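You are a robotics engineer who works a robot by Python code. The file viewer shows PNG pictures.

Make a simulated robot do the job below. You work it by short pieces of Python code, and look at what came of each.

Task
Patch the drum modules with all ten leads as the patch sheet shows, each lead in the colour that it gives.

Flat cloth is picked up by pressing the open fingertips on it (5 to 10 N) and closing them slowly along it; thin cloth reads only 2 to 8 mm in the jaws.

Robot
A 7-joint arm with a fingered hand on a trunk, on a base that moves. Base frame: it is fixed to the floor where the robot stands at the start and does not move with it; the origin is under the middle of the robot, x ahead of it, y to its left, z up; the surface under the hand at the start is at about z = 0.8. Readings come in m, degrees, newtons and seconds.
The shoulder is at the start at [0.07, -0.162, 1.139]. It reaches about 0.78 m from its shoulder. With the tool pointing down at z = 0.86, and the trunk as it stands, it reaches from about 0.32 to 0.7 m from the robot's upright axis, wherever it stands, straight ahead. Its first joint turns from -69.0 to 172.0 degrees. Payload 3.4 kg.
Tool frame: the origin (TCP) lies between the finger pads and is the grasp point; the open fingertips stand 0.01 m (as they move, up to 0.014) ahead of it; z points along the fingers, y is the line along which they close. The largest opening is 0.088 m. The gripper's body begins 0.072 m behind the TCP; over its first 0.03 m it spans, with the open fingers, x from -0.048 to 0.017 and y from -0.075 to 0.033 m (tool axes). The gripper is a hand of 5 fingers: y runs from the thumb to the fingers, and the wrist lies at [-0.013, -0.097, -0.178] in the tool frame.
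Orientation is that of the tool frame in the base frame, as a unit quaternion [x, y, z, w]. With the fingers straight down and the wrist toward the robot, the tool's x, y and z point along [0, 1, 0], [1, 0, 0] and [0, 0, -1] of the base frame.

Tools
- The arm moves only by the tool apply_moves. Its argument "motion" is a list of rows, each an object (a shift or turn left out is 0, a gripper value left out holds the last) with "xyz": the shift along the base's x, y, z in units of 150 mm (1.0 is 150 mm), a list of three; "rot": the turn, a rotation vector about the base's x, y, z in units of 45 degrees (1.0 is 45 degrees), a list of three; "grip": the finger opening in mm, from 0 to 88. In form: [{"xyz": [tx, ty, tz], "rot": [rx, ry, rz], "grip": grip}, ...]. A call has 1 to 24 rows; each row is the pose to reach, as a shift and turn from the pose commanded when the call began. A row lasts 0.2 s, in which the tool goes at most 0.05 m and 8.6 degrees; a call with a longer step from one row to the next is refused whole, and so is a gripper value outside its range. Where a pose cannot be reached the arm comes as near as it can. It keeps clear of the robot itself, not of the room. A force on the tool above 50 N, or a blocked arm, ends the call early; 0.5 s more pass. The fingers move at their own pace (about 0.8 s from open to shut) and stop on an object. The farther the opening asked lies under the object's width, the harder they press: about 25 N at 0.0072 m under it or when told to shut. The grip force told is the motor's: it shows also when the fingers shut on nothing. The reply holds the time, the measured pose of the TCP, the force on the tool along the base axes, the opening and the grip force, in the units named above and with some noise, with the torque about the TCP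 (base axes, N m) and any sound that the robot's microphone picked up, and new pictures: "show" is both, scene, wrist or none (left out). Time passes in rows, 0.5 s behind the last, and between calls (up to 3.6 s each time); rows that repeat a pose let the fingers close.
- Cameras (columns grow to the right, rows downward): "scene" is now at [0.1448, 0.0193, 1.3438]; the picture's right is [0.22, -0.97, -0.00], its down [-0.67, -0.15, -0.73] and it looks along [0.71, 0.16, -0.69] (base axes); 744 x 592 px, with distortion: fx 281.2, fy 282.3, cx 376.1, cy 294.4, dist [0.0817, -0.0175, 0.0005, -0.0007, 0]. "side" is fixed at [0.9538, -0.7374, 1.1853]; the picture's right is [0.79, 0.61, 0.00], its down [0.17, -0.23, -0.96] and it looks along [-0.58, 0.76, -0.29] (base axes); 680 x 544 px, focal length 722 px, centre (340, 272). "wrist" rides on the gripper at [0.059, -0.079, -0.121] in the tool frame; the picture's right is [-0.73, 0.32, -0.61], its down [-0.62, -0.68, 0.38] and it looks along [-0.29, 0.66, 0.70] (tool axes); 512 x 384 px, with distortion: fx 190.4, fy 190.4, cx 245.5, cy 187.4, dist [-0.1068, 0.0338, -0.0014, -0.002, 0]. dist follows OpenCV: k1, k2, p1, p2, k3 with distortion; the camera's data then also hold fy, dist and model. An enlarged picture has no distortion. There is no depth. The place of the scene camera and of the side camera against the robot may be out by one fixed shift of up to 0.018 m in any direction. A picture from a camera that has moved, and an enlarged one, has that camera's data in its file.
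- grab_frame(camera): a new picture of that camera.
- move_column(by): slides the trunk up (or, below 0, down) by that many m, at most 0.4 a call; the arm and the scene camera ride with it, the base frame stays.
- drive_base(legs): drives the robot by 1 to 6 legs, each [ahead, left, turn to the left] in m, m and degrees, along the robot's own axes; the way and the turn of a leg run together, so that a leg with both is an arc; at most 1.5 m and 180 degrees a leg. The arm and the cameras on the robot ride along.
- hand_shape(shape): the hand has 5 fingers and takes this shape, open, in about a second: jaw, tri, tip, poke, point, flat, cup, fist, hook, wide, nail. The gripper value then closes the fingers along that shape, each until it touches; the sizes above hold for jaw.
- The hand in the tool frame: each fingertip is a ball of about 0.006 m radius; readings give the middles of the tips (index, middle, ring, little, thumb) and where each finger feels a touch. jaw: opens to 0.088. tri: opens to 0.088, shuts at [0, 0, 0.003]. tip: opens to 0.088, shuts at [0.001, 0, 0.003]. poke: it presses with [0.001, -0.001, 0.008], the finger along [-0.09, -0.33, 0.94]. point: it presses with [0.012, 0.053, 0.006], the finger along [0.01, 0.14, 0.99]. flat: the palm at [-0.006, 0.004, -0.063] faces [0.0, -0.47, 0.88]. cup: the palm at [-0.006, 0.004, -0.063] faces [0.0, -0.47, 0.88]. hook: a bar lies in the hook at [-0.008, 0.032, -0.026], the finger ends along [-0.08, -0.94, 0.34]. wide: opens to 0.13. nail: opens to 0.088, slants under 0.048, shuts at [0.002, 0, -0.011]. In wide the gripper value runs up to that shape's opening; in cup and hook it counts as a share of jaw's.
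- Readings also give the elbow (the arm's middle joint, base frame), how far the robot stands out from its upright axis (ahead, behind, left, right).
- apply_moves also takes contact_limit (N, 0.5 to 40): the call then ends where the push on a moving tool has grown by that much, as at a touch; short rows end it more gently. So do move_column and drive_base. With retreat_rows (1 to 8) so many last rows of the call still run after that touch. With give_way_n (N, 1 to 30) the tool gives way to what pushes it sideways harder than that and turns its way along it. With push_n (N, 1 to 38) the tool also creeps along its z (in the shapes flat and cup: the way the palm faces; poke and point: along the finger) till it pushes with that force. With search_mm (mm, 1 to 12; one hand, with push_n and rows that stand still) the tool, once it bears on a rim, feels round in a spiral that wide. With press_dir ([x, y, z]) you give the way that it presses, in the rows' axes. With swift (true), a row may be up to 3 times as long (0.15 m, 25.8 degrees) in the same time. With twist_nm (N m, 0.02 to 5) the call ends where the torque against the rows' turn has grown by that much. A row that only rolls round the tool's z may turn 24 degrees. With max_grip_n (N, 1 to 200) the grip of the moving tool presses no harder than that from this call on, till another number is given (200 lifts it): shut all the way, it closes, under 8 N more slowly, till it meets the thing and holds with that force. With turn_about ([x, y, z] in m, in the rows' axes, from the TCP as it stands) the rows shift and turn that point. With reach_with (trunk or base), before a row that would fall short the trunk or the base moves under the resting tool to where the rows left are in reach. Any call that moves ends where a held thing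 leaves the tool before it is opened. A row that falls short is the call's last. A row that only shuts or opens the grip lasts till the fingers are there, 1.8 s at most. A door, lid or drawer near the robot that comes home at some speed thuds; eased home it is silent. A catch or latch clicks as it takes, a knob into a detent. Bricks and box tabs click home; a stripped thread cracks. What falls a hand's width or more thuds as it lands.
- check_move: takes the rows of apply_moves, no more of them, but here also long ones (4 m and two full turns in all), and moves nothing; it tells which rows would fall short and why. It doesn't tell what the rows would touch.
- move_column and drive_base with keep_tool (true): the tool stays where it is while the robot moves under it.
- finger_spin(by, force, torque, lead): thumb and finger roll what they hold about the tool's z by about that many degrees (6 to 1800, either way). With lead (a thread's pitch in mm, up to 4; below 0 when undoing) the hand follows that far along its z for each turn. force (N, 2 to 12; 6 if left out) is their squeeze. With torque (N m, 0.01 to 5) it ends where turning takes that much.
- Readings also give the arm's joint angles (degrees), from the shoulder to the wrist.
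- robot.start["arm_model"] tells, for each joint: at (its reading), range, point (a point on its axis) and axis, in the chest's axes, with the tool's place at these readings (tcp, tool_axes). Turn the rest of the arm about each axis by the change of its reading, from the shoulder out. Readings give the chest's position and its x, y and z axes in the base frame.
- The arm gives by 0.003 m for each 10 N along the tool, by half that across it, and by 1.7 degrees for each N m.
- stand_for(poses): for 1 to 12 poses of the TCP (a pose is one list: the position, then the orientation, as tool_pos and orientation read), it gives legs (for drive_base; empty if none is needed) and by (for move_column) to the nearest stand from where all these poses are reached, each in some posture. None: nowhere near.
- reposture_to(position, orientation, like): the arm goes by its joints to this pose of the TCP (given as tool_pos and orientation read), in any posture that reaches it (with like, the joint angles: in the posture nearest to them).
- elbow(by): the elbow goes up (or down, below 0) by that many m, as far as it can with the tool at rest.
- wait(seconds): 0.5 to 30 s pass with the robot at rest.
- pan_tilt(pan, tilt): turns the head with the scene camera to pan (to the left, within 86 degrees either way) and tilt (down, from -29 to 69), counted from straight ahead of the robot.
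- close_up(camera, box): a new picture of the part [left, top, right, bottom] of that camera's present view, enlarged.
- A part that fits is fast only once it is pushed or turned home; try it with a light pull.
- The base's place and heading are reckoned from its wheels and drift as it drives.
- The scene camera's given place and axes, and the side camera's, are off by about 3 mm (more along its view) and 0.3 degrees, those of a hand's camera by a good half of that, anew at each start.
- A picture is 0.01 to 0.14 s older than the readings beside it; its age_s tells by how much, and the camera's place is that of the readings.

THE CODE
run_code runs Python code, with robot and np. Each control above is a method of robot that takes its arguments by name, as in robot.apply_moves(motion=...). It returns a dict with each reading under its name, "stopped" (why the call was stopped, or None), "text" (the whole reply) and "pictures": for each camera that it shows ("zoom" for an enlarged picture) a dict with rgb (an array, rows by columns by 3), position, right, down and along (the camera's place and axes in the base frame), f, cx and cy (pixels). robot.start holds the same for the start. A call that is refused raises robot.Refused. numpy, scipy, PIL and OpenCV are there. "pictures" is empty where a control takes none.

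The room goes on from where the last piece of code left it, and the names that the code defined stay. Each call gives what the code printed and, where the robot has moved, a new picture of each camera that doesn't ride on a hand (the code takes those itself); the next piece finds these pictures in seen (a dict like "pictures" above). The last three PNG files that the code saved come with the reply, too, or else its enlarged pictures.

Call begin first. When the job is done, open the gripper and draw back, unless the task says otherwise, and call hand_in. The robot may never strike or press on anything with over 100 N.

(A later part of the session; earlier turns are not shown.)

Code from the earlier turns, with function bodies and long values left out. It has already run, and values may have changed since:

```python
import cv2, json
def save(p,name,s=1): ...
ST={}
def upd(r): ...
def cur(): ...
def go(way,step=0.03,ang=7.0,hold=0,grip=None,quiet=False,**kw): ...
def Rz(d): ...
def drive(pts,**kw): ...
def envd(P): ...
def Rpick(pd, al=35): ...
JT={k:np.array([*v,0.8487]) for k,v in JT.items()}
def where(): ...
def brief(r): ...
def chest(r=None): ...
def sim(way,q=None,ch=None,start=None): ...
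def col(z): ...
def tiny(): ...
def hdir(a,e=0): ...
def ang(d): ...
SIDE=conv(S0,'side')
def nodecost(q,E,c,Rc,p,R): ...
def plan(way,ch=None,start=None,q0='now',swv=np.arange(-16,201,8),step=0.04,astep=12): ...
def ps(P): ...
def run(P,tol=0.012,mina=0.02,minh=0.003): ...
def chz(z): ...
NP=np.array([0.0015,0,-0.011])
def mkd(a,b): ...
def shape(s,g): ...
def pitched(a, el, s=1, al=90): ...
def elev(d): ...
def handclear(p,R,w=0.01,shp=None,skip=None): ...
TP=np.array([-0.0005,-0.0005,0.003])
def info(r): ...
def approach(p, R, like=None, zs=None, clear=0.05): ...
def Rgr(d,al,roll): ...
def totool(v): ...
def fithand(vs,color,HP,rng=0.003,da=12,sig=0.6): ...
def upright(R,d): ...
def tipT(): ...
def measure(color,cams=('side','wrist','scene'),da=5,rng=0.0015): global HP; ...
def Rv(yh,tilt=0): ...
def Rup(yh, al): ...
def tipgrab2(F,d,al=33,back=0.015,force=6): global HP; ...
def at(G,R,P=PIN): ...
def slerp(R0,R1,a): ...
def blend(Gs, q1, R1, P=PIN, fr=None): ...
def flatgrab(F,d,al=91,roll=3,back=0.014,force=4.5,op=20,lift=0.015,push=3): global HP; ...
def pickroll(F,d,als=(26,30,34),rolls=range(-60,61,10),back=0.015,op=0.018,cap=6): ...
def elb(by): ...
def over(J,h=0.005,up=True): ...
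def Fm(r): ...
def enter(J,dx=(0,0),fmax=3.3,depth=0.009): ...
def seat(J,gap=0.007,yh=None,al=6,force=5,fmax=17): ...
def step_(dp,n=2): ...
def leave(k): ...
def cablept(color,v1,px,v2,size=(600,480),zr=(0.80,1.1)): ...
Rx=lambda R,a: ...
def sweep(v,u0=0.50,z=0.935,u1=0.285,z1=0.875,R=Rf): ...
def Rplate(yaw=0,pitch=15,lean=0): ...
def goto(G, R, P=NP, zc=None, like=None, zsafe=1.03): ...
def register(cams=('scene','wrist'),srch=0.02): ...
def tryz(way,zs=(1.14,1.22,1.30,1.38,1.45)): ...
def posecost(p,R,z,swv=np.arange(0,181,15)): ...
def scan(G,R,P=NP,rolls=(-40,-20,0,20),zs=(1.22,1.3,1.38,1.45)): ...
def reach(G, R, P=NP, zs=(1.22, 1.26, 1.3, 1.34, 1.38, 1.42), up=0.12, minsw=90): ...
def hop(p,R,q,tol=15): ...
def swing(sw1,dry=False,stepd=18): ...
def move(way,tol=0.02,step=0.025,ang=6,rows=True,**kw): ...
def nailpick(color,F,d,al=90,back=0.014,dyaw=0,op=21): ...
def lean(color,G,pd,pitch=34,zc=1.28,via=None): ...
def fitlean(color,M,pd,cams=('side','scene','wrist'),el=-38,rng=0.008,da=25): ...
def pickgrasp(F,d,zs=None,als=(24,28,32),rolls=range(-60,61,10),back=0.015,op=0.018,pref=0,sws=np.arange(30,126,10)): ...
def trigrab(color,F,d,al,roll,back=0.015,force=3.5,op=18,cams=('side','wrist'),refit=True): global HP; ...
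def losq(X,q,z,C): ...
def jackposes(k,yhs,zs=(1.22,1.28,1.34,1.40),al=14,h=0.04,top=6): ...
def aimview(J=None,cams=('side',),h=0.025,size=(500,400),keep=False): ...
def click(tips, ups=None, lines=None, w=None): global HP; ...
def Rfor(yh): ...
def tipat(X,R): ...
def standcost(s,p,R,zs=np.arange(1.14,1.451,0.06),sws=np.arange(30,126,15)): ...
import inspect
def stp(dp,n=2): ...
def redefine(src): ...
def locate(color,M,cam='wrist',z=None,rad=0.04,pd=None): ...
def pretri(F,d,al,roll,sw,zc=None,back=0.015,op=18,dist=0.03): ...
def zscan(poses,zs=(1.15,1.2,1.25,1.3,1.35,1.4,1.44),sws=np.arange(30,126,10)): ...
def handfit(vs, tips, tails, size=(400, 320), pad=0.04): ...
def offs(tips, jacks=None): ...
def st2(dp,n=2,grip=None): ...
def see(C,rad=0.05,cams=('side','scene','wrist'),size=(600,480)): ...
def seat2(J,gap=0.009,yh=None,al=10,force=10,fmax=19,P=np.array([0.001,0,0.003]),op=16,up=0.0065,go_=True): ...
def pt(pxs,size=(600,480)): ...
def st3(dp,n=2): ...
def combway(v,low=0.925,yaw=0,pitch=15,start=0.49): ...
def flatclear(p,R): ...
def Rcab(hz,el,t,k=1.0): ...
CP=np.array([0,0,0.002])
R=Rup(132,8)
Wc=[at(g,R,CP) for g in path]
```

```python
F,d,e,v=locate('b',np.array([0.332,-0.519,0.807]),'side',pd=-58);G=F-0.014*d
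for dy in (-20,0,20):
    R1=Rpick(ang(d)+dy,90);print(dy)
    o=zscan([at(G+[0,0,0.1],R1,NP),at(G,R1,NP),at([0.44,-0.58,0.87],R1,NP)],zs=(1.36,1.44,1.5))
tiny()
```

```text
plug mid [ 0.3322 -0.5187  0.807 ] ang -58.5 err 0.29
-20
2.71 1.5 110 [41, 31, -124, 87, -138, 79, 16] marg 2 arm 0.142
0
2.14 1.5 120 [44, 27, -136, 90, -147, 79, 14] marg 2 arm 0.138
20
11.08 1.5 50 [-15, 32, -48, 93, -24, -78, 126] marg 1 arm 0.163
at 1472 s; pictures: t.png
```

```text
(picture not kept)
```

```python
import io,contextlib
def qz(poses,**k):
    with contextlib.redirect_stdout(io.StringIO()): o=zscan(poses,**k)
    return o[0] if o else None
for al in (70,90,105,120):
    for dy in (-25,0,25):
        R1=Rpick(ang(d)+dy,al);print(al,dy,qz([at(G+[0,0,0.05],R1,NP),at(G,R1,NP)],zs=(1.36,1.45)))
print(where())
```

```text
70 -25 (0.76, 1.45, 120, [46, 28, -126, 76, -110, 71, -8], 'marg', 9, 'arm', 0.101)
70 0 (1.48, 1.45, 120, [47, 25, -133, 82, -126, 76, -12], 'marg', 5, 'arm', 0.108)
70 25 None
90 -25 (1.18, 1.45, 120, [46, 27, -133, 86, -129, 73, 23], 'marg', 8, 'arm', 0.116)
90 0 (2.28, 1.45, 120, [44, 27, -136, 90, -147, 79, 14], 'marg', 2, 'arm', 0.129)
90 25 (0.23, 1.45, 30, [-26, 20, -25, 93, -35, -65, 106], 'marg', 15, 'arm', 0.166)
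105 -25 (2.23, 1.45, 120, [45, 22, -141, 87, 41, -77, -136], 'marg', 3, 'arm', 0.113)
105 0 (0.88, 1.45, 30, [-22, 24, -36, 90, -34, -74, 144], 'marg', 6, 'arm', 0.16)
105 25 (-0.1, 1.45, 60, [-30, 26, -28, 92, 137, 53, -52], 'marg', 26, 'arm', 0.157)
120 -25 None
120 0 (0.34, 1.45, 30, [-23, 26, -42, 86, 133, 68, -13], 'marg', 12, 'arm', 0.156)
120 25 (-0.15, 1.45, 110, [-32, 27, -29, 86, 117, 41, -24], 'marg', 34, 'arm', 0.147)
[  0.2083  -0.8073 114.7183]
at 1472 s; pictures: none, as the robot has not moved
```

```python
R1=Rpick(ang(d)+25,90)
for g in ([0.40,-0.56,0.85],[0.46,-0.60,0.89],[0.50,-0.62,0.93],[0.52,-0.58,1.0],[0.53,-0.50,1.08],[0.53,-0.38,1.15],[0.53,-0.15,1.15]):
    print(g)
    for yh,tilt in ((56,0),(56,20),(30,20),(80,0)):
        print('   ',yh,tilt,qz([at(g,Rv(yh,tilt),NP)],zs=(1.45,)))
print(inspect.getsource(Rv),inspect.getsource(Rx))
```

```text
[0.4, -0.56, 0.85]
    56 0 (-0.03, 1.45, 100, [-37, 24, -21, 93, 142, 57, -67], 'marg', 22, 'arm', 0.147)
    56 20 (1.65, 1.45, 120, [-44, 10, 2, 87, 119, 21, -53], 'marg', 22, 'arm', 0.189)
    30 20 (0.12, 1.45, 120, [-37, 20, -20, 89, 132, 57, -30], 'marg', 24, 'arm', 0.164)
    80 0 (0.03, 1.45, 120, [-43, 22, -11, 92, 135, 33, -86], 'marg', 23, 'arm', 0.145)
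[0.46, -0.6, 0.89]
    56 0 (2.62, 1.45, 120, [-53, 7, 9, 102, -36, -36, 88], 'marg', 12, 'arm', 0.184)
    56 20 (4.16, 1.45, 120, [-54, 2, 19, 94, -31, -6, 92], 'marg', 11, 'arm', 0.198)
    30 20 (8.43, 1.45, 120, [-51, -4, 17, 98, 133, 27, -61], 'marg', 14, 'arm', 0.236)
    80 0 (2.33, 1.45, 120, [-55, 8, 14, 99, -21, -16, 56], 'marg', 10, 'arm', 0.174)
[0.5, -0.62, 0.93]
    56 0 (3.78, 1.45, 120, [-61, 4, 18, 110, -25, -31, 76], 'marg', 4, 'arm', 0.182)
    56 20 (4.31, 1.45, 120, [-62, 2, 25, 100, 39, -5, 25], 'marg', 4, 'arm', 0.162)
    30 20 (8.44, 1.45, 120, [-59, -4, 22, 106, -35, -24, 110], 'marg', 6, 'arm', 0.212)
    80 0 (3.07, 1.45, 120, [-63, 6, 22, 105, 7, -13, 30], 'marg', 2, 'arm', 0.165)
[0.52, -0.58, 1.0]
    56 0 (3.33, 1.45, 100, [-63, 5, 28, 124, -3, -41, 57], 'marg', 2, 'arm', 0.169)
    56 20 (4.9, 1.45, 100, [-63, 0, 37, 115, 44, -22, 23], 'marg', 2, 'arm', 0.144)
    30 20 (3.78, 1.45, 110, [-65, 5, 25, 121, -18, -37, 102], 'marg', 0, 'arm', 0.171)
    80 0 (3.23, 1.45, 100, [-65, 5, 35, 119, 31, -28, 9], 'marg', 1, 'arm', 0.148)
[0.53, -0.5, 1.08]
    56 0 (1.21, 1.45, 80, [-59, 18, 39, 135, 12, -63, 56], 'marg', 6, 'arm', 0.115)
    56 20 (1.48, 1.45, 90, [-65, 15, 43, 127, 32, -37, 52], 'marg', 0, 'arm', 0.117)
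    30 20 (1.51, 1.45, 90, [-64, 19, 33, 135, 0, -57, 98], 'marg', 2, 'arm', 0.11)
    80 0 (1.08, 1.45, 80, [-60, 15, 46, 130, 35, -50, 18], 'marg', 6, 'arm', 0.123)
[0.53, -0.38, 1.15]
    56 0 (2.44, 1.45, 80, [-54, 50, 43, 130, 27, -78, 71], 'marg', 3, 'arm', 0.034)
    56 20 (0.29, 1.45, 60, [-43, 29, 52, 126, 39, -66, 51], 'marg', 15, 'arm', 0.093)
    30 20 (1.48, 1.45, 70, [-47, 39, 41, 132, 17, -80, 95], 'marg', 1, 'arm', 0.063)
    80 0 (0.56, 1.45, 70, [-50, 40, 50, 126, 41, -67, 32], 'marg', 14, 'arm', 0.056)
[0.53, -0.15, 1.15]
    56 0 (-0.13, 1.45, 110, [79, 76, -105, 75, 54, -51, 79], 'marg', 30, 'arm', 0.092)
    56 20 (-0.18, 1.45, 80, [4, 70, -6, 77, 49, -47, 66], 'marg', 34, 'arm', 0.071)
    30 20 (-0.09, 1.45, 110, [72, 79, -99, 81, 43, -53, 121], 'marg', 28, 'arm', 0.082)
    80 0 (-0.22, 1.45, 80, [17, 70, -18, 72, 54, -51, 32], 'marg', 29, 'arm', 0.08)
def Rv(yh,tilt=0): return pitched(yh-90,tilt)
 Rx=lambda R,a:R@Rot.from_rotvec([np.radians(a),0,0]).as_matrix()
at 1472 s; pictures: none, as the robot has not moved
```

```python
print(SIDE['position'])
PTS=[(G,31),(G+[0,0,0.06],31),([0.42,-0.60,0.86],31),([0.48,-0.66,0.93],31),([0.50,-0.60,1.05],31),([0.52,-0.45,1.15],31),([0.53,-0.25,1.15],31),([0.54,-0.3,0.97],20)]
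for off in ([0,0.12,0],[0,0.18,0],[0.06,0.14,0]):
    print(off)
    for g,yh in PTS: print('   ',np.round(g,2),qz([at(np.array(g)+off,Rv(yh,0),NP)],zs=(1.45,)))
```

```text
[ 0.4745 -1.1056  1.1818]
[0, 0.12, 0]
    [ 0.33 -0.52  0.81] (0.2, 1.45, 30, [2, 13, -20, 56, -26, -65, 117], 'marg', 15, 'arm', 0.123)
    [ 0.33 -0.52  0.87] (0.72, 1.45, 120, [46, 35, -120, 79, -146, 72, -11], 'marg', 8, 'arm', 0.096)
    [ 0.42 -0.6   0.86] (0.39, 1.45, 50, [-25, 20, -9, 90, -24, -70, 110], 'marg', 11, 'arm', 0.185)
    [ 0.48 -0.66  0.93] (0.59, 1.45, 80, [-46, 19, 5, 112, -22, -69, 102], 'marg', 12, 'arm', 0.145)
    [ 0.5  -0.6   1.05] None
    [ 0.52 -0.45  1.15] (1.26, 1.45, 120, [8, 97, -45, 120, 42, -75, 130], 'marg', 5, 'arm', 0.044)
    [ 0.53 -0.25  1.15] (-0.01, 1.45, 120, [89, 63, -123, 61, 65, -60, 98], 'marg', 21, 'arm', 0.145)
    [ 0.54 -0.3   0.97] (0.05, 1.45, 60, [34, 40, -26, 30, 11, -59, 90], 'marg', 17, 'arm', 0.149)
[0, 0.18, 0]
    [ 0.33 -0.52  0.81] (-0.05, 1.45, 110, [34, 22, -102, 38, 33, -56, 146], 'marg', 25, 'arm', 0.075)
    [ 0.33 -0.52  0.87] (0.53, 1.45, 120, [47, 34, -116, 67, -142, 66, -23], 'marg', 14, 'arm', 0.053)
    [ 0.42 -0.6   0.86] (0.17, 1.45, 30, [-16, 11, 5, 82, -27, -64, 94], 'marg', 16, 'arm', 0.16)
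    [ 0.48 -0.66  0.93] (0.56, 1.45, 60, [-36, 19, 9, 107, -17, -71, 93], 'marg', 9, 'arm', 0.16)
    [ 0.5  -0.6   1.05] None
    [ 0.52 -0.45  1.15] (0.5, 1.45, 120, [-46, 99, 11, 106, 49, -71, 124], 'marg', 10, 'arm', 0.066)
    [ 0.53 -0.25  1.15] None
    [ 0.54 -0.3   0.97] None
[0.06, 0.14, 0]
    [ 0.33 -0.52  0.81] (-0.06, 1.45, 30, [0, 13, -5, 54, -29, -56, 106], 'marg', 24, 'arm', 0.105)
    [ 0.33 -0.52  0.87] (0.37, 1.45, 30, [-8, 15, -2, 77, -24, -70, 97], 'marg', 11, 'arm', 0.135)
    [ 0.42 -0.6   0.86] (0.03, 1.45, 60, [-26, 20, 2, 86, -20, -61, 101], 'marg', 20, 'arm', 0.176)
    [ 0.48 -0.66  0.93] (0.16, 1.45, 90, [-48, 25, 12, 106, -13, -62, 100], 'marg', 18, 'arm', 0.116)
    [ 0.5  -0.6   1.05] (1.21, 1.45, 60, [-42, 20, 36, 124, 2, -80, 70], 'marg', 0, 'arm', 0.135)
    [ 0.52 -0.45  1.15] (1.29, 1.45, 120, [40, 99, -76, 109, 44, -66, 118], 'marg', 14, 'arm', 0.033)
    [ 0.53 -0.25  1.15] (-0.1, 1.45, 120, [80, 60, -114, 38, 74, -53, 79], 'marg', 26, 'arm', 0.149)
    [ 0.54 -0.3   0.97] None
at 1472 s; pictures: none, as the robot has not moved
```

```python
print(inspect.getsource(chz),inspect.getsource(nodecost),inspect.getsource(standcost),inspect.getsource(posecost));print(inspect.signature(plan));print(chest())
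```

```text
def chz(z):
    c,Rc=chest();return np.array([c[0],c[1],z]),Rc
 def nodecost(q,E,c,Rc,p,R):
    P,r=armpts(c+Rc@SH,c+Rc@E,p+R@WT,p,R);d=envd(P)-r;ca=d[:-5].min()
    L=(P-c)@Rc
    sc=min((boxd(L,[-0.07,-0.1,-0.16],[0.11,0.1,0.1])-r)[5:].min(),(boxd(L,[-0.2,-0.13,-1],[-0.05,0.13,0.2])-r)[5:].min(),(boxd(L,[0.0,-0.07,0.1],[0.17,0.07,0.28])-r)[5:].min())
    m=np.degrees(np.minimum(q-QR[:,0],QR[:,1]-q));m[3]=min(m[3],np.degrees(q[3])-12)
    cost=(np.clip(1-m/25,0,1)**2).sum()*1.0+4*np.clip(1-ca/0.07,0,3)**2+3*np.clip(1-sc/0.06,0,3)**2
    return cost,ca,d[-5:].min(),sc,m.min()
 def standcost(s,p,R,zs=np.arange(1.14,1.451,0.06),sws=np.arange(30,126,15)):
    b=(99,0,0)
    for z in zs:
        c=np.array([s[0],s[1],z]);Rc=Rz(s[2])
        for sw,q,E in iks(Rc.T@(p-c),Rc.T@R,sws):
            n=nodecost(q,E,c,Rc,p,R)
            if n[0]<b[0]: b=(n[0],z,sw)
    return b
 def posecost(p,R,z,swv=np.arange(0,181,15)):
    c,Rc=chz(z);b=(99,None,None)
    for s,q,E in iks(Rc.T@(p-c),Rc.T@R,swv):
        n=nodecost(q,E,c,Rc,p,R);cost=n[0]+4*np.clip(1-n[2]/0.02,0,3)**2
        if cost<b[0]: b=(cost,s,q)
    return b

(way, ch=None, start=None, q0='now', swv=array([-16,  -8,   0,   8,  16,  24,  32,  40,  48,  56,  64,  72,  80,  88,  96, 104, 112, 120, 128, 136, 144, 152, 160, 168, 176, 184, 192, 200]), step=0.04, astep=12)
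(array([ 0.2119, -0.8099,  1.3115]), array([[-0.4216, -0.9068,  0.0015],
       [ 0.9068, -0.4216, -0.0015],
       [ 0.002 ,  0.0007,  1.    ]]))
at 1472 s; pictures: none, as the robot has not moved
```

```python
def cway(y0=56):
    return [at(G,Rv(y0),NP),at(G+[0.01,-0.005,0.03],Rv(y0),NP),at([0.42,-0.565,0.85],Rv(60),NP),at([0.50,-0.57,0.90],Rv(70),NP),at([0.545,-0.53,0.98],Rv(75,5),NP),at([0.545,-0.46,1.08],Rv(75,10),NP),at([0.54,-0.36,1.15],Rv(70,15),NP),at([0.54,-0.22,1.15],Rv(56,15),NP)]
W=cway()
for s in [(0.208,-0.807,115),(0.208,-0.807,95),(0.208,-0.87,105),(0.18,-0.88,95),(0.15,-0.86,85),(0.12,-0.84,75)]:
    P=plan(W[1:],ch=(np.array([s[0],s[1],1.45]),Rz(s[2])),start=W[0],q0=None,swv=np.arange(16,137,12));print(s,ps(P))
```

```text
(0.208, -0.807, 115) {'ok': True, 'cost': 11.8, 'arm': 0.063, 'hand': 0.037, 'self': 0.043, 'marg': 4, 'jump': 33, 'q0': array([-18.,  22., -36.,  77., -35., -61., 120.]), 'q1': array([-19.,  56.,  27.,  95.,  38., -63.,  57.])}
(0.208, -0.807, 95) {'ok': True, 'cost': 6.9, 'arm': 0.056, 'hand': 0.037, 'self': 0.053, 'marg': 10, 'jump': 19, 'q0': array([-10.,  14., -40.,  72., -40., -56., 104.]), 'q1': array([ 25.,  47., -14.,  88.,  31., -68.,  54.])}
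(0.208, -0.87, 105) {'ok': True, 'cost': 5.2, 'arm': 0.065, 'hand': 0.037, 'self': 0.056, 'marg': 13, 'jump': 16, 'q0': array([ -8.,  15., -29.,  68., -35., -53., 102.]), 'q1': array([ 26.,  51.,  -8.,  74.,  34., -63.,  49.])}
(0.18, -0.88, 95) {'ok': True, 'cost': 4.3, 'arm': 0.055, 'hand': 0.037, 'self': 0.051, 'marg': 22, 'jump': 13, 'q0': array([ -2.,  13., -33.,  63., -34., -49.,  96.]), 'q1': array([ 50.,  47., -42.,  58.,  44., -53.,  49.])}
(0.15, -0.86, 85) {'ok': True, 'cost': 3.7, 'arm': 0.067, 'hand': 0.037, 'self': 0.05, 'marg': 24, 'jump': 14, 'q0': array([  0.,  13., -38.,  63., -34., -45.,  91.]), 'q1': array([ 59.,  38., -51.,  51.,  48., -50.,  44.])}
(0.12, -0.84, 75) {'ok': True, 'cost': 3.7, 'arm': 0.065, 'hand': 0.037, 'self': 0.047, 'marg': 26, 'jump': 18, 'q0': array([  2.,  12., -42.,  61., -34., -41.,  86.]), 'q1': array([ 73.,  28., -84.,  38.,  73., -38.,  39.])}
at 1472 s; pictures: none, as the robot has not moved
```

```python
dl=hdir(256,-45);Gl=np.array([0.44,-0.478,0.824])
def Pins(k,yh,al=22,h=0.0):
    dd=mkd(al,-8);R=upright(Rup(yh,al),dd);return (JT[k]+[0,0,h]-R@(TP+0.03*dd),R)
tests={'lean':at([0.442,-0.484,0.834],Rx(pitched(280,22),15),NP),'tri':at(Gl,Rgr(dl,28,-20),TP),'tri0':at(Gl,Rgr(dl,30,0),TP),'M2 50':Pins('M2',50),'M2 80':Pins('M2',80),'M2 110':Pins('M2',110),'BO 110':Pins('B_O',110),'BO 45':Pins('B_O',45),'KO 110':Pins('K_O',110),'back':at([0.516,-0.25,0.832],pitched(0,28),NP)}
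for s in [(0.208,-0.807,115),(0.18,-0.88,95),(0.17,-0.85,90),(0.15,-0.84,85)]:
    print(s,{k:(lambda b:(round(float(b[0]),1),round(float(b[1]),2),int(b[2])))(standcost(s,*v)) for k,v in tests.items()})
for k in ('M2','B_O','M1','K_O'):
    print(k,[(yh,handclear(*Pins(k,yh,h=-0.007),0.012,'tri')[0][:2]) for yh in (30,45,60,75,90,105,120)])
```

```text
(0.208, -0.807, 115) {'lean': (0.0, 1.38, 90), 'tri': (0.1, 1.44, 120), 'tri0': (0.4, 1.44, 120), 'M2 50': (0.0, 1.38, 60), 'M2 80': (0.0, 1.32, 60), 'M2 110': (0.0, 1.26, 60), 'BO 110': (0.0, 1.2, 60), 'BO 45': (0.0, 1.38, 30), 'KO 110': (0.0, 1.14, 60), 'back': (0.0, 1.32, 30)}
(0.18, -0.88, 95) {'lean': (0.0, 1.44, 30), 'tri': (0.0, 1.44, 120), 'tri0': (0.7, 1.38, 120), 'M2 50': (0.0, 1.32, 30), 'M2 80': (0.0, 1.2, 60), 'M2 110': (0.0, 1.2, 60), 'BO 110': (0.0, 1.14, 60), 'BO 45': (0.0, 1.38, 30), 'KO 110': (0.3, 1.14, 60), 'back': (0.0, 1.14, 60)}
(0.17, -0.85, 90) {'lean': (0.0, 1.38, 30), 'tri': (0.0, 1.44, 120), 'tri0': (0.5, 1.44, 120), 'M2 50': (0.0, 1.32, 30), 'M2 80': (0.0, 1.2, 60), 'M2 110': (0.0, 1.2, 60), 'BO 110': (0.0, 1.14, 60), 'BO 45': (0.0, 1.38, 30), 'KO 110': (0.0, 1.14, 60), 'back': (0.0, 1.2, 45)}
(0.15, -0.84, 85) {'lean': (0.0, 1.38, 30), 'tri': (0.0, 1.44, 120), 'tri0': (0.6, 1.38, 120), 'M2 50': (0.0, 1.32, 30), 'M2 80': (0.0, 1.2, 60), 'M2 110': (0.0, 1.2, 60), 'BO 110': (0.0, 1.14, 75), 'BO 45': (0.0, 1.38, 45), 'KO 110': (0.0, 1.14, 60), 'back': (0.0, 1.14, 60)}
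M2 [(30, (11.5, 'M4')), (45, (14.5, 'M4')), (60, (16.2, 'case')), (75, (16.2, 'case')), (90, (16.2, 'case')), (105, (15.0, 'M4')), (120, (12.0, 'M4'))]
B_O [(30, (8.5, 'M3')), (45, (9.9, 'M3')), (60, (5.3, 'M3')), (75, (3.8, 'M3')), (90, (5.9, 'M3')), (105, (7.0, 'H_O')), (120, (4.6, 'H_O'))]
M1 [(30, (11.5, 'M3')), (45, (14.5, 'M3')), (60, (16.2, 'case')), (75, (16.2, 'case')), (90, (16.2, 'case')), (105, (15.0, 'M3')), (120, (12.0, 'M3'))]
K_O [(30, (8.9, 'sheet')), (45, (11.9, 'S_O')), (60, (7.5, 'S_O')), (75, (6.0, 'S_O')), (90, (8.2, 'S_O')), (105, (12.5, 'S_O')), (120, (16.2, 'case'))]
at 1472 s; pictures: none, as the robot has not moved
```

```python
p,R=cur();move([(p+[0.03,-0.05,0.05],R)]);col(1.45)
approach(*at([0.36,-0.42,1.06],Rv(85,10),NP))
shape('nail',21)
print(ST['r']['stands out'])
r=drive([(0.17,-0.85,90)])
r=upd(robot.pan_tilt(pan=-25,tilt=52));brief(r)
```

```text
t=1473 tcp [ 0.4318 -0.2102  1.0317] F [ 0.3 -0.4 -0.3] w 0.0023 g 0.0 elb [ 0.568 -0.521  1.208] q [9, 69, -3, 79, 93, -62, -29] 
t=1479 tcp [ 0.359  -0.4209  1.049 ] F [0.9 0.6 0. ] w 0.0023 g 0.1 elb [ 0.457 -0.772  1.184] q [-33, 13, 23, 132, 18, -66, 26] 
[0.337, 0.261, 0.261, 0.367]
None [ 0.1681 -0.8519 90.4182] [0.338, 0.261, 0.261, 0.367]
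t=1486 tcp [ 0.4711 -0.5626  1.0506] F [ 0.7 -0.4  0.5] w 0.0216 g 0.1 elb [ 0.413 -0.924  1.182] q [-33, 13, 23, 132, 17, -66, 26]
at 1486 s; pictures: scene, side
```

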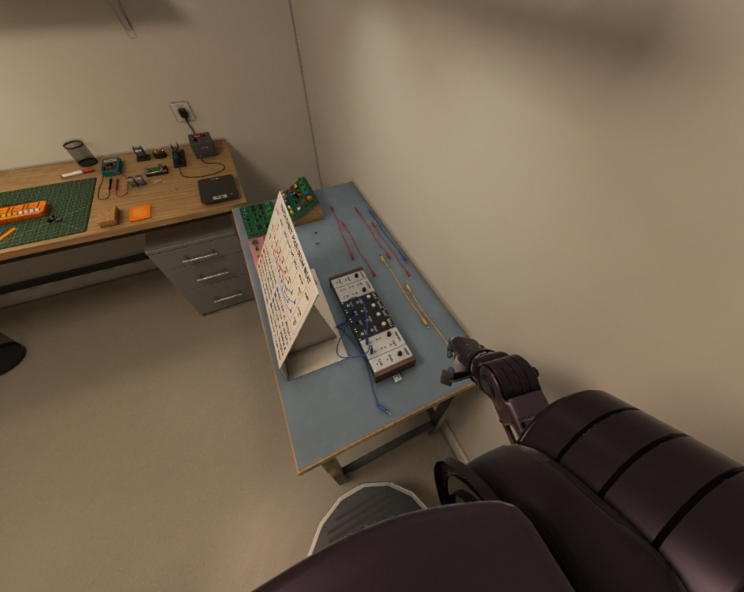

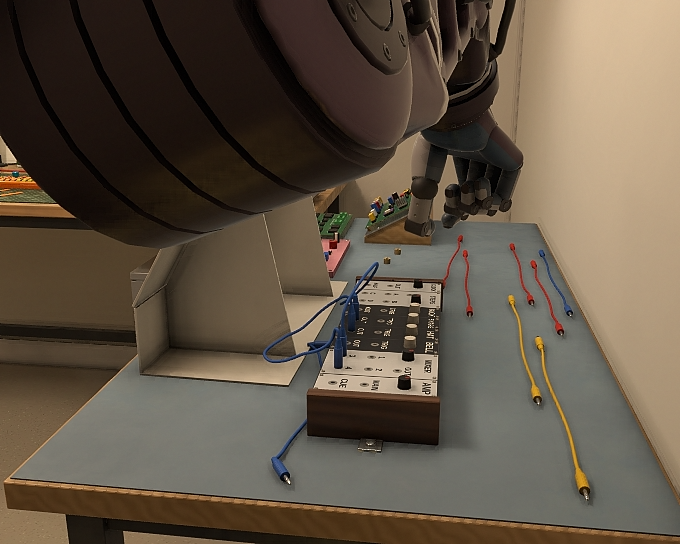

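```python
o=register(cams=('scene',))
move([at([0.45,-0.42,1.02],Rv(80,10),NP),at([0.44,-0.33,1.0],Rv(75,10),NP)])
o=register();print(where());tiny()
```

```text
drift du,dv mm [-3.1  3.2] deg 0.38 n 26 med res 0.02
scene 26 drift du,dv mm [ 0.02 -0.02] deg 0.00 n 26 med res 0.02
drift du,dv mm [ 0.02 -0.02] deg 0.00 n 26 med res 0.02
t=1489 tcp [ 0.4406 -0.3317  0.9864] F [-0.3 -0.4 -0.8] w 0.0216 g 0.0 elb [ 0.43  -0.696  1.17 ] q [11, 18, 2, 82, 19, -56, 14] 
drift du,dv mm [ 0.05 -0.14] deg -0.00 n 25 med res 0.03
scene 25 drift du,dv mm [-0.01  0.  ] deg 0.00 n 25 med res 0.02
wrist 22 drift du,dv mm [-0.34  0.5 ] deg 0.03 n 22 med res 0.23
drift du,dv mm [-0.13  0.12] deg 0.02 n 47 med res 0.16
[ 0.1692 -0.8503 90.8166]
at 1489 s; pictures: scene, side, t.png
```

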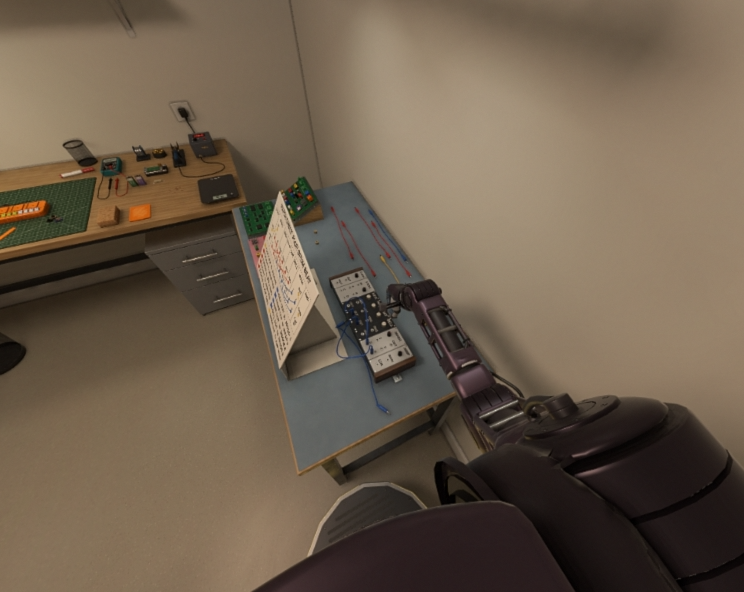

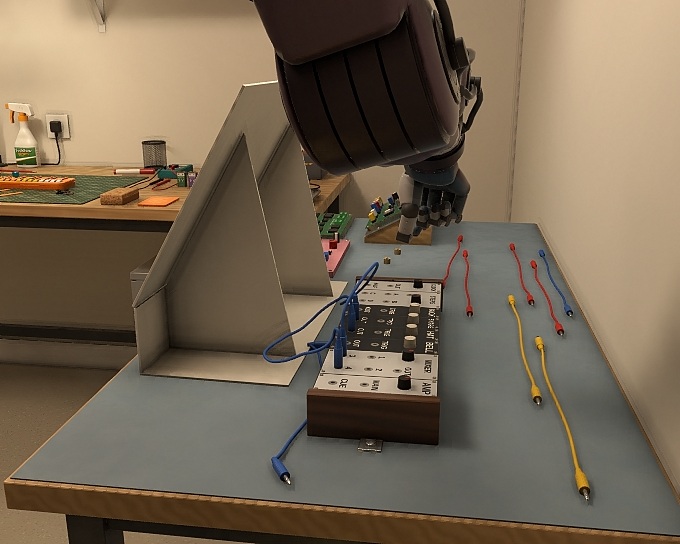

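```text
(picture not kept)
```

```python
_envd0=envd
def envd(P): return np.minimum(_envd0(P),np.linalg.norm(P-SIDE['position'],axis=1)-0.06)
R1=Rpick(ang(d)+15,90)
move([at([0.40,-0.46,0.98],Rv(65,5),NP),at(G+[0.005,0,0.09],R1,NP)])
print(sim([at(G,R1,NP)]))
r=nailpick('b',F,d,dyaw=15)
W=cway(47)[2:];print(sim(W))
save(cv2.resize(ST['im'],(500,400)),'a.png')
```

```text
planner
t=1492 tcp [ 0.3373 -0.5166  0.8854] F [0.1 0.5 0.1] w 0.0218 g 0.1 elb [ 0.363 -0.832  1.144] q [-14, 7, -18, 94, -34, -65, 75] 
{'q': array([ -6.,   3., -19.,  63., -45., -48.,  92.]), 'arm': 0.129, 'hand': 0.037, 'marg': 20, 'err': 0.0, 'jump': 9, 'sw': 3}
plug mid [ 0.3333 -0.5181  0.807 ] ang -58.8 err 0.26
(33.8, 'cheek', [4, 41, -25])
touch [ 0.3316 -0.5159  0.8095] True
w 0.0050 g 5.4 F [ 0.5  0.7 -0.7] tips [[2.8, 6.4, -11.1], [2.0, -11.9, -11.9]] touch [[3.2, 1.5, -9.7], [1.1, -6.4, -11.0]]  
{'q': array([ 47.,  43., -36.,  63.,  39., -57.,  48.]), 'arm': 0.009, 'hand': 0.067, 'marg': 24, 'err': 0.0, 'jump': 9, 'sw': 57}
at 1500 s; pictures: scene, side, a.png
```

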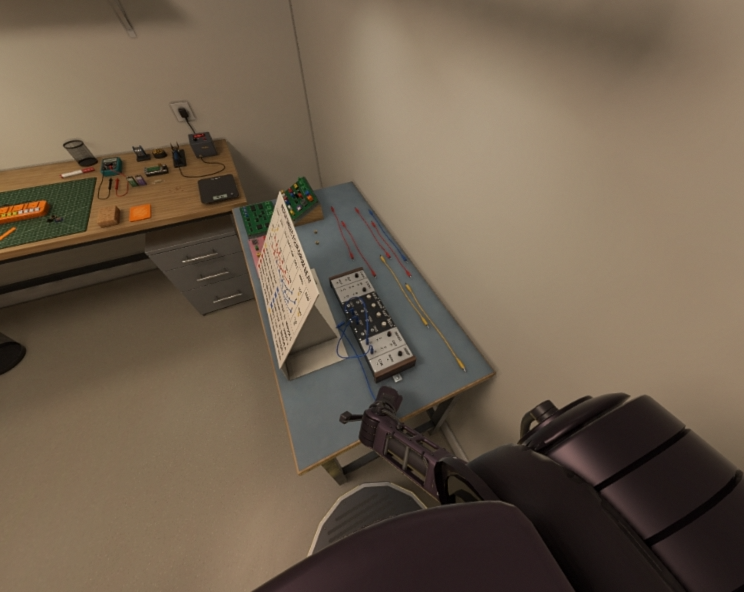

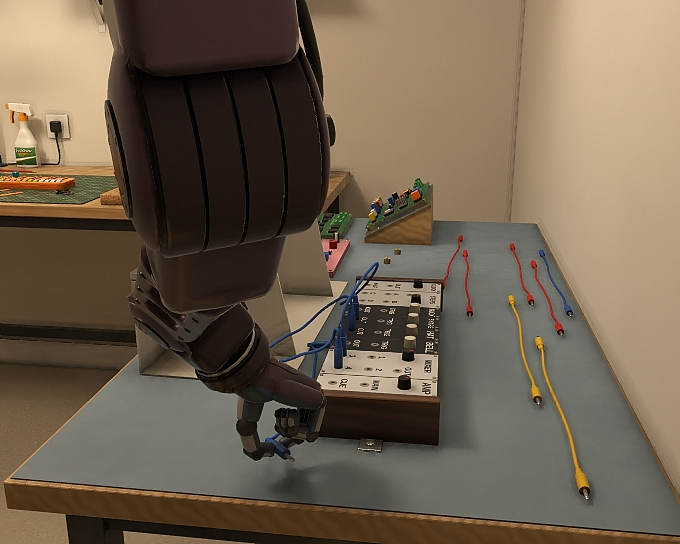

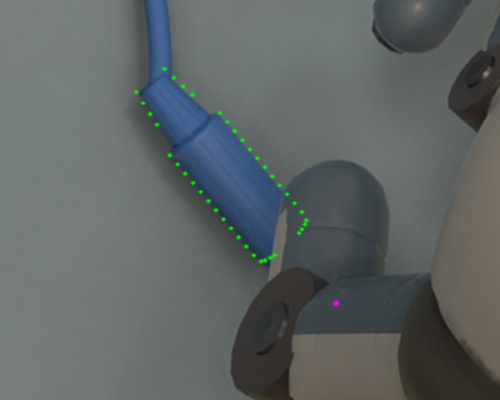

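```python
print(sim(W[:2]))
move(W[:2],step=0.015);info(ST['r'])
see([0.35,-0.42,0.84],0.13,cams=('side','scene'))
```

```text
{'q': array([-24.,  48., -26.,  95., -15., -36.,  83.]), 'arm': 0.09, 'hand': 0.067, 'marg': 26, 'err': 0.0, 'jump': 5, 'sw': 99}
t=1504 tcp [ 0.5004 -0.5722  0.8869] F [-0.1  0.6 -0.2] w 0.0049 g 4.9 elb [ 0.556 -0.847  1.241] q [-24, 48, -26, 95, -16, -36, 84] 
w 0.0049 g 4.9 F [-0.1  0.6 -0.2] tips [[2.8, 6.4, -11.1], [2.5, -12.5, -11.8]] touch [[3.5, 2.4, -9.9], [1.1, -6.5, -11.5]]
at 1504 s; pictures: scene, side, a.png
```

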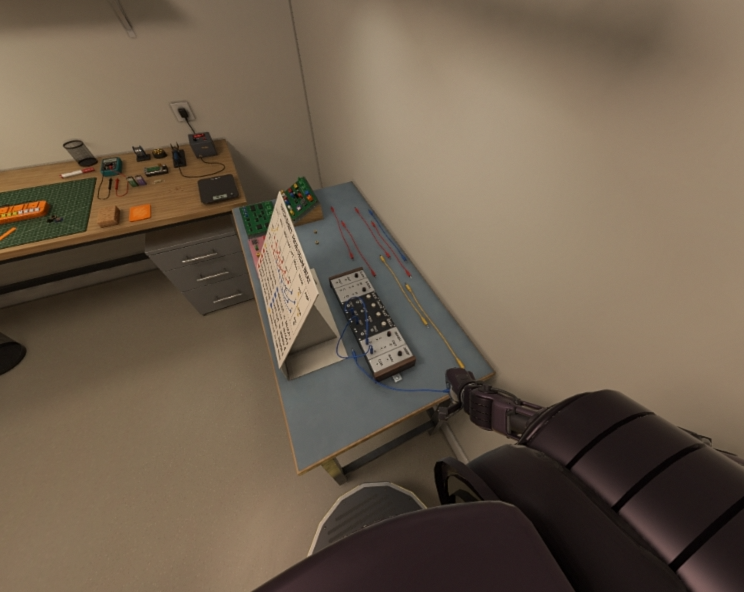

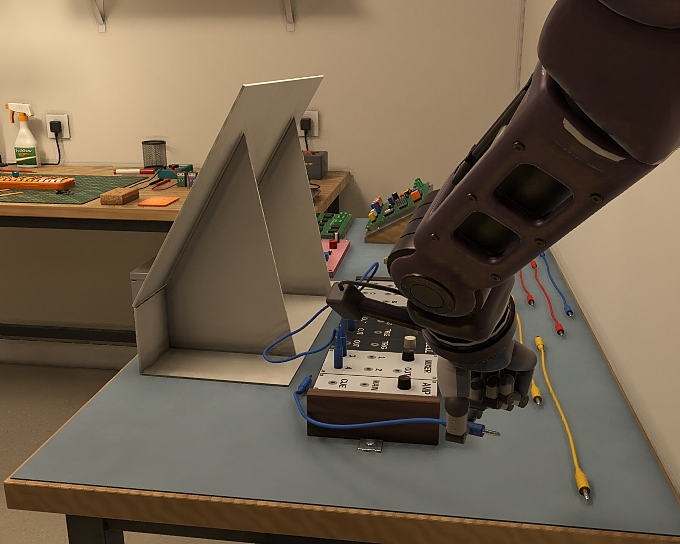

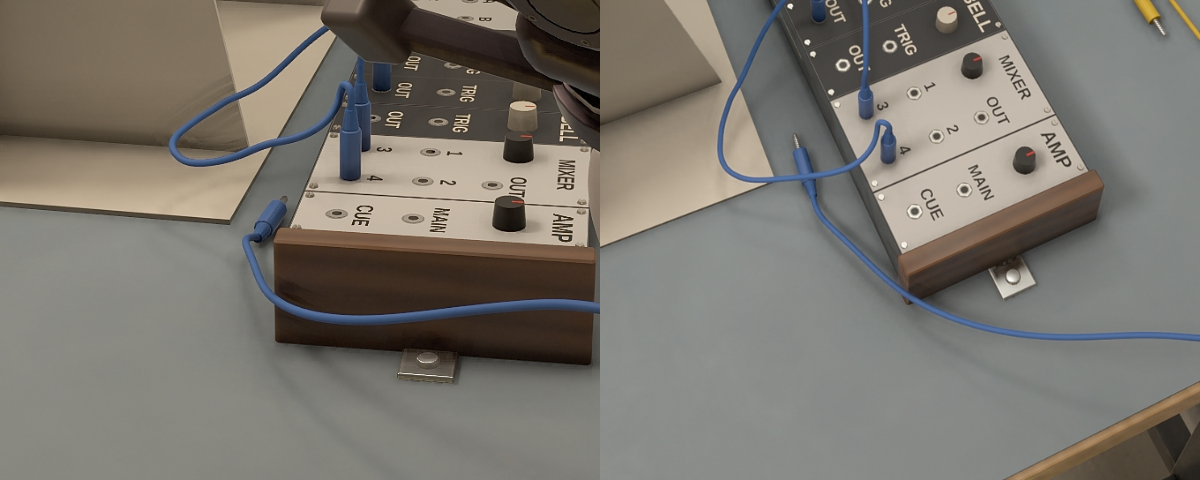

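```python
W2=[at([0.54,-0.615,0.93],Rv(65,0),NP),at([0.55,-0.60,1.02],Rv(65,5),NP),at([0.555,-0.54,1.12],Rv(65,10),NP),at([0.56,-0.46,1.17],Rv(55,15),NP)]
W3=[at([0.56,-0.35,1.17],Rv(45,15),NP),at([0.56,-0.22,1.16],Rv(35,15),NP)]
print(sim(W2),sim(W2+W3));print(ps(plan(W2+W3,swv=np.arange(8,137,8))))
move(W2[:2],step=0.015);info(ST['r'])
see([0.42,-0.5,0.9],0.17,cams=('side','scene'))
```

```text
{'q': array([-53.,  78.,  32., 122.,  38., -50.,  83.]), 'arm': 0.006, 'hand': 0.079, 'marg': 0, 'err': 0.0, 'jump': 14, 'sw': 97} {'q': array([-66., 147.,  11.,  67.,  79., -21., 120.]), 'arm': 0.002, 'hand': 0.07, 'marg': 0, 'err': 0.0886, 'jump': 17, 'sw': 157}
{'ok': True, 'cost': 9.0, 'arm': 0.057, 'hand': 0.079, 'self': 0.105, 'marg': 5, 'jump': 17, 'q0': array([-34.,  43., -11.,  99., -10., -34.,  71.]), 'q1': array([ 52.,  44., -46.,  64.,  30., -65.,  76.])}
planner
t=1507 tcp [ 0.5504 -0.6004  1.01  ] F [-0.3  0.2 -0.8] w 0.0048 g 4.8 elb [ 0.575 -0.92   1.319] q [-56, 51, 13, 119, 8, -37, 67] 
w 0.0048 g 4.8 F [-0.3  0.2 -0.8] tips [[2.8, 6.4, -11.1], [3.7, -12.0, -12.0]] touch [[3.3, 2.0, -9.9], [2.3, -5.9, -11.1]]
at 1507 s; pictures: scene, side, a.png
```

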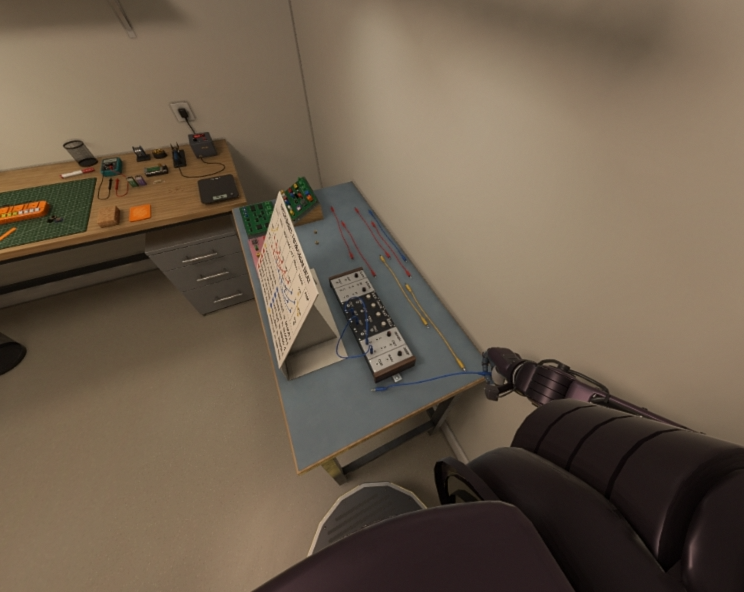

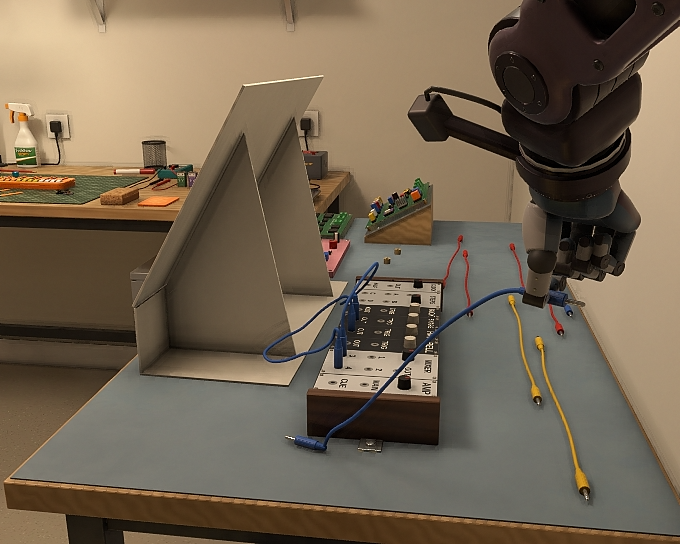

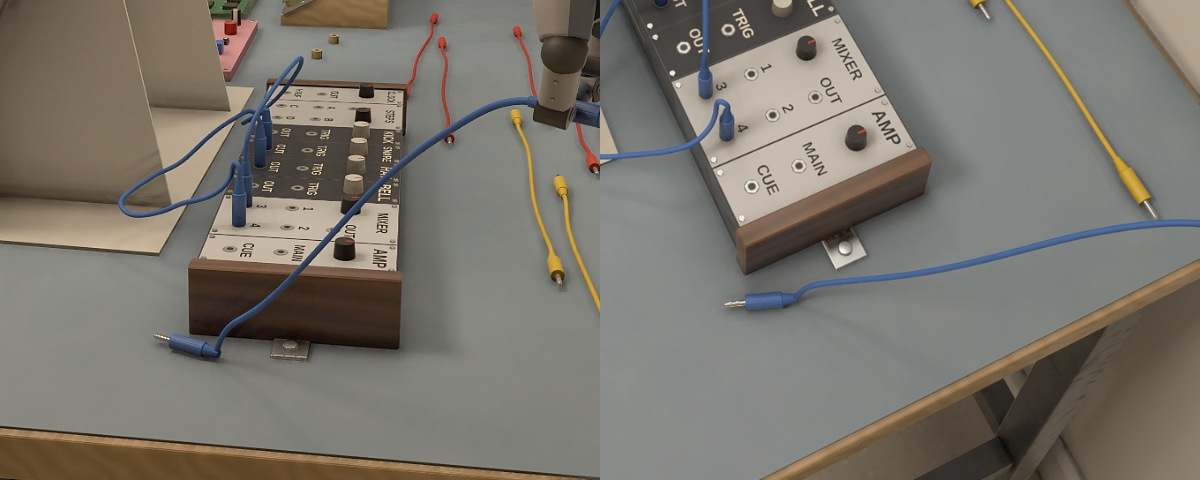

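```python
best_=None
for t1 in (10,20,30):
  for y1 in (65,80):
    Wt=[at([0.555,-0.55,1.10],Rv(y1,t1*0.6),NP),at([0.56,-0.47,1.16],Rv(y1-5,t1),NP),at([0.565,-0.36,1.17],Rv(55,t1),NP),at([0.565,-0.24,1.165],Rv(38,t1),NP)]
    P=plan(Wt,swv=np.arange(8,137,8));print(t1,y1,ps(P))
    if P['ok'] and (best_ is None or P['cost']<best_[0]['cost']): best_=(P,Wt)
r=run(best_[0],tol=0.02);info(r);robot.wait(seconds=1.5)
see([0.52,-0.22,0.95],0.22,cams=('side','scene'))
```

```text
10 65 {'ok': True, 'cost': 7.9, 'arm': 0.058, 'hand': 0.078, 'self': 0.134, 'marg': 5, 'jump': 17, 'q0': array([-55.,  50.,  19., 122.,  17., -42.,  59.]), 'q1': array([ 50.,  47., -44.,  69.,  30., -70.,  71.])}
10 80 {'ok': True, 'cost': 8.1, 'arm': 0.058, 'hand': 0.076, 'self': 0.135, 'marg': 6, 'jump': 18, 'q0': array([-55.,  50.,  20., 120.,  23., -38.,  50.]), 'q1': array([ 50.,  47., -44.,  69.,  30., -70.,  71.])}
20 65 {'ok': True, 'cost': 4.5, 'arm': 0.066, 'hand': 0.07, 'self': 0.13, 'marg': 11, 'jump': 13, 'q0': array([-55.,  49.,  20., 121.,  20., -39.,  57.]), 'q1': array([ 41.,  46., -30.,  74.,  28., -65.,  70.])}
20 80 {'ok': True, 'cost': 5.9, 'arm': 0.06, 'hand': 0.049, 'self': 0.134, 'marg': 11, 'jump': 20, 'q0': array([-55.,  49.,  21., 120.,  27., -36.,  47.]), 'q1': array([ 41.,  46., -30.,  74.,  28., -65.,  70.])}
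30 65 {'ok': True, 'cost': 3.4, 'arm': 0.067, 'hand': 0.058, 'self': 0.127, 'marg': 11, 'jump': 15, 'q0': array([-55.,  49.,  21., 120.,  23., -37.,  55.]), 'q1': array([ 32.,  43., -16.,  76.,  28., -58.,  68.])}
30 80 {'ok': True, 'cost': 7.1, 'arm': 0.041, 'hand': 0.025, 'self': 0.133, 'marg': 10, 'jump': 22, 'q0': array([-56.,  49.,  22., 119.,  30., -35.,  45.]), 'q1': array([ 32.,  43., -16.,  76.,  28., -58.,  68.])}
t=1514 tcp [ 0.5635 -0.2376  1.1543] F [-0.7 -0.4 -1.4] w 0.0041 g 5.4 elb [ 0.537 -0.636  1.265] q [32, 43, -14, 77, 28, -59, 67] 
w 0.0041 g 5.4 F [-0.7 -0.4 -1.4] tips [[2.7, 5.9, -10.5], [1.8, -11.9, -10.7]] touch [[1.0, 2.4, -7.8], [2.1, -6.7, -8.9]]
at 1516 s; pictures: scene, side, a.png
```

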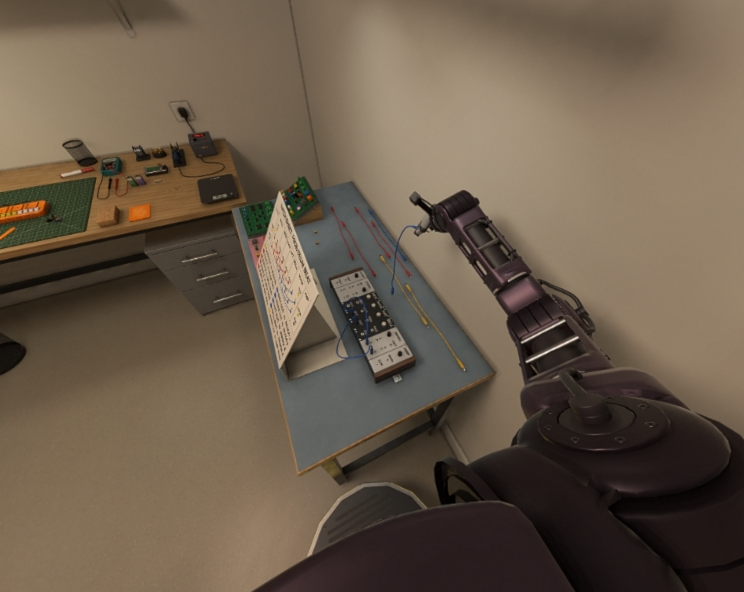

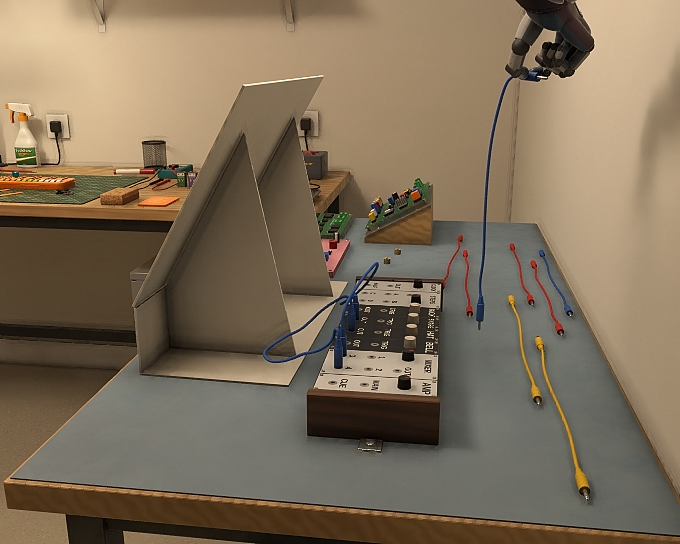

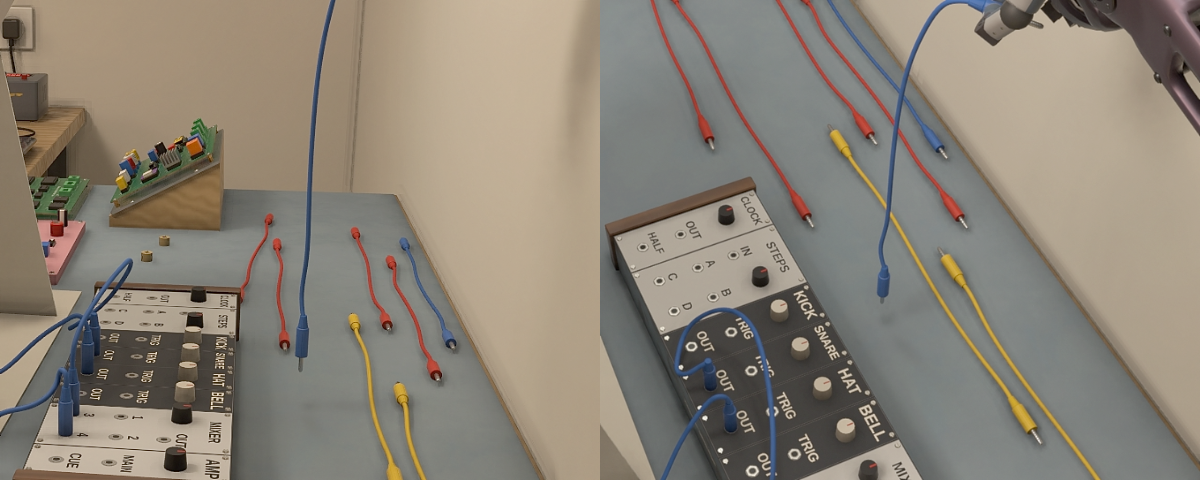

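```python
W=[at([0.567,-0.235,1.135],Rv(38,28),NP),at([0.565,-0.27,1.10],Rv(36,25),NP),at([0.56,-0.34,1.02],Rv(30,15),NP),at([0.545,-0.42,0.925],Rv(20,5),NP),at([0.52,-0.46,0.885],Rx(Rv(14),8),NP),at([0.46,-0.475,0.885],Rx(Rv(12),15),NP)]
Wl=[at([0.442,-0.484,0.834],Rx(pitched(280,22),15),NP)]
print(sim(W+Wl));print(ps(plan(W+Wl,swv=np.arange(8,137,8))))
move(W,step=0.015,tol=0.012);info(ST['r'])
see([0.48,-0.35,0.85],0.17,cams=('side','scene'))
```

```text
{'q': array([ -7.,  19., -15.,  70., -13., -42., 113.]), 'arm': 0.105, 'hand': 0.043, 'marg': 6, 'err': 0.0, 'jump': 9, 'sw': 41}
{'ok': True, 'cost': 3.2, 'arm': 0.073, 'hand': 0.043, 'self': 0.119, 'marg': 14, 'jump': 18, 'q0': array([ 33.,  41., -18.,  71.,  27., -55.,  67.]), 'q1': array([ 11.,  38., -64.,  70.,  -5., -47., 154.])}
t=1524 tcp [ 0.4563 -0.4768  0.8743] F [0.4 0.1 0.1] w 0.0043 g 4.5 elb [ 0.449 -0.741  1.164] q [2, 24, -17, 78, 1, -76, 96] 
w 0.0043 g 4.5 F [0.4 0.1 0.1] tips [[3.2, 6.4, -10.6], [1.0, -11.5, -12.1]] touch [[1.3, 2.3, -6.6], [0.5, -7.8, -8.4]]
at 1525 s; pictures: scene, side, a.png
```

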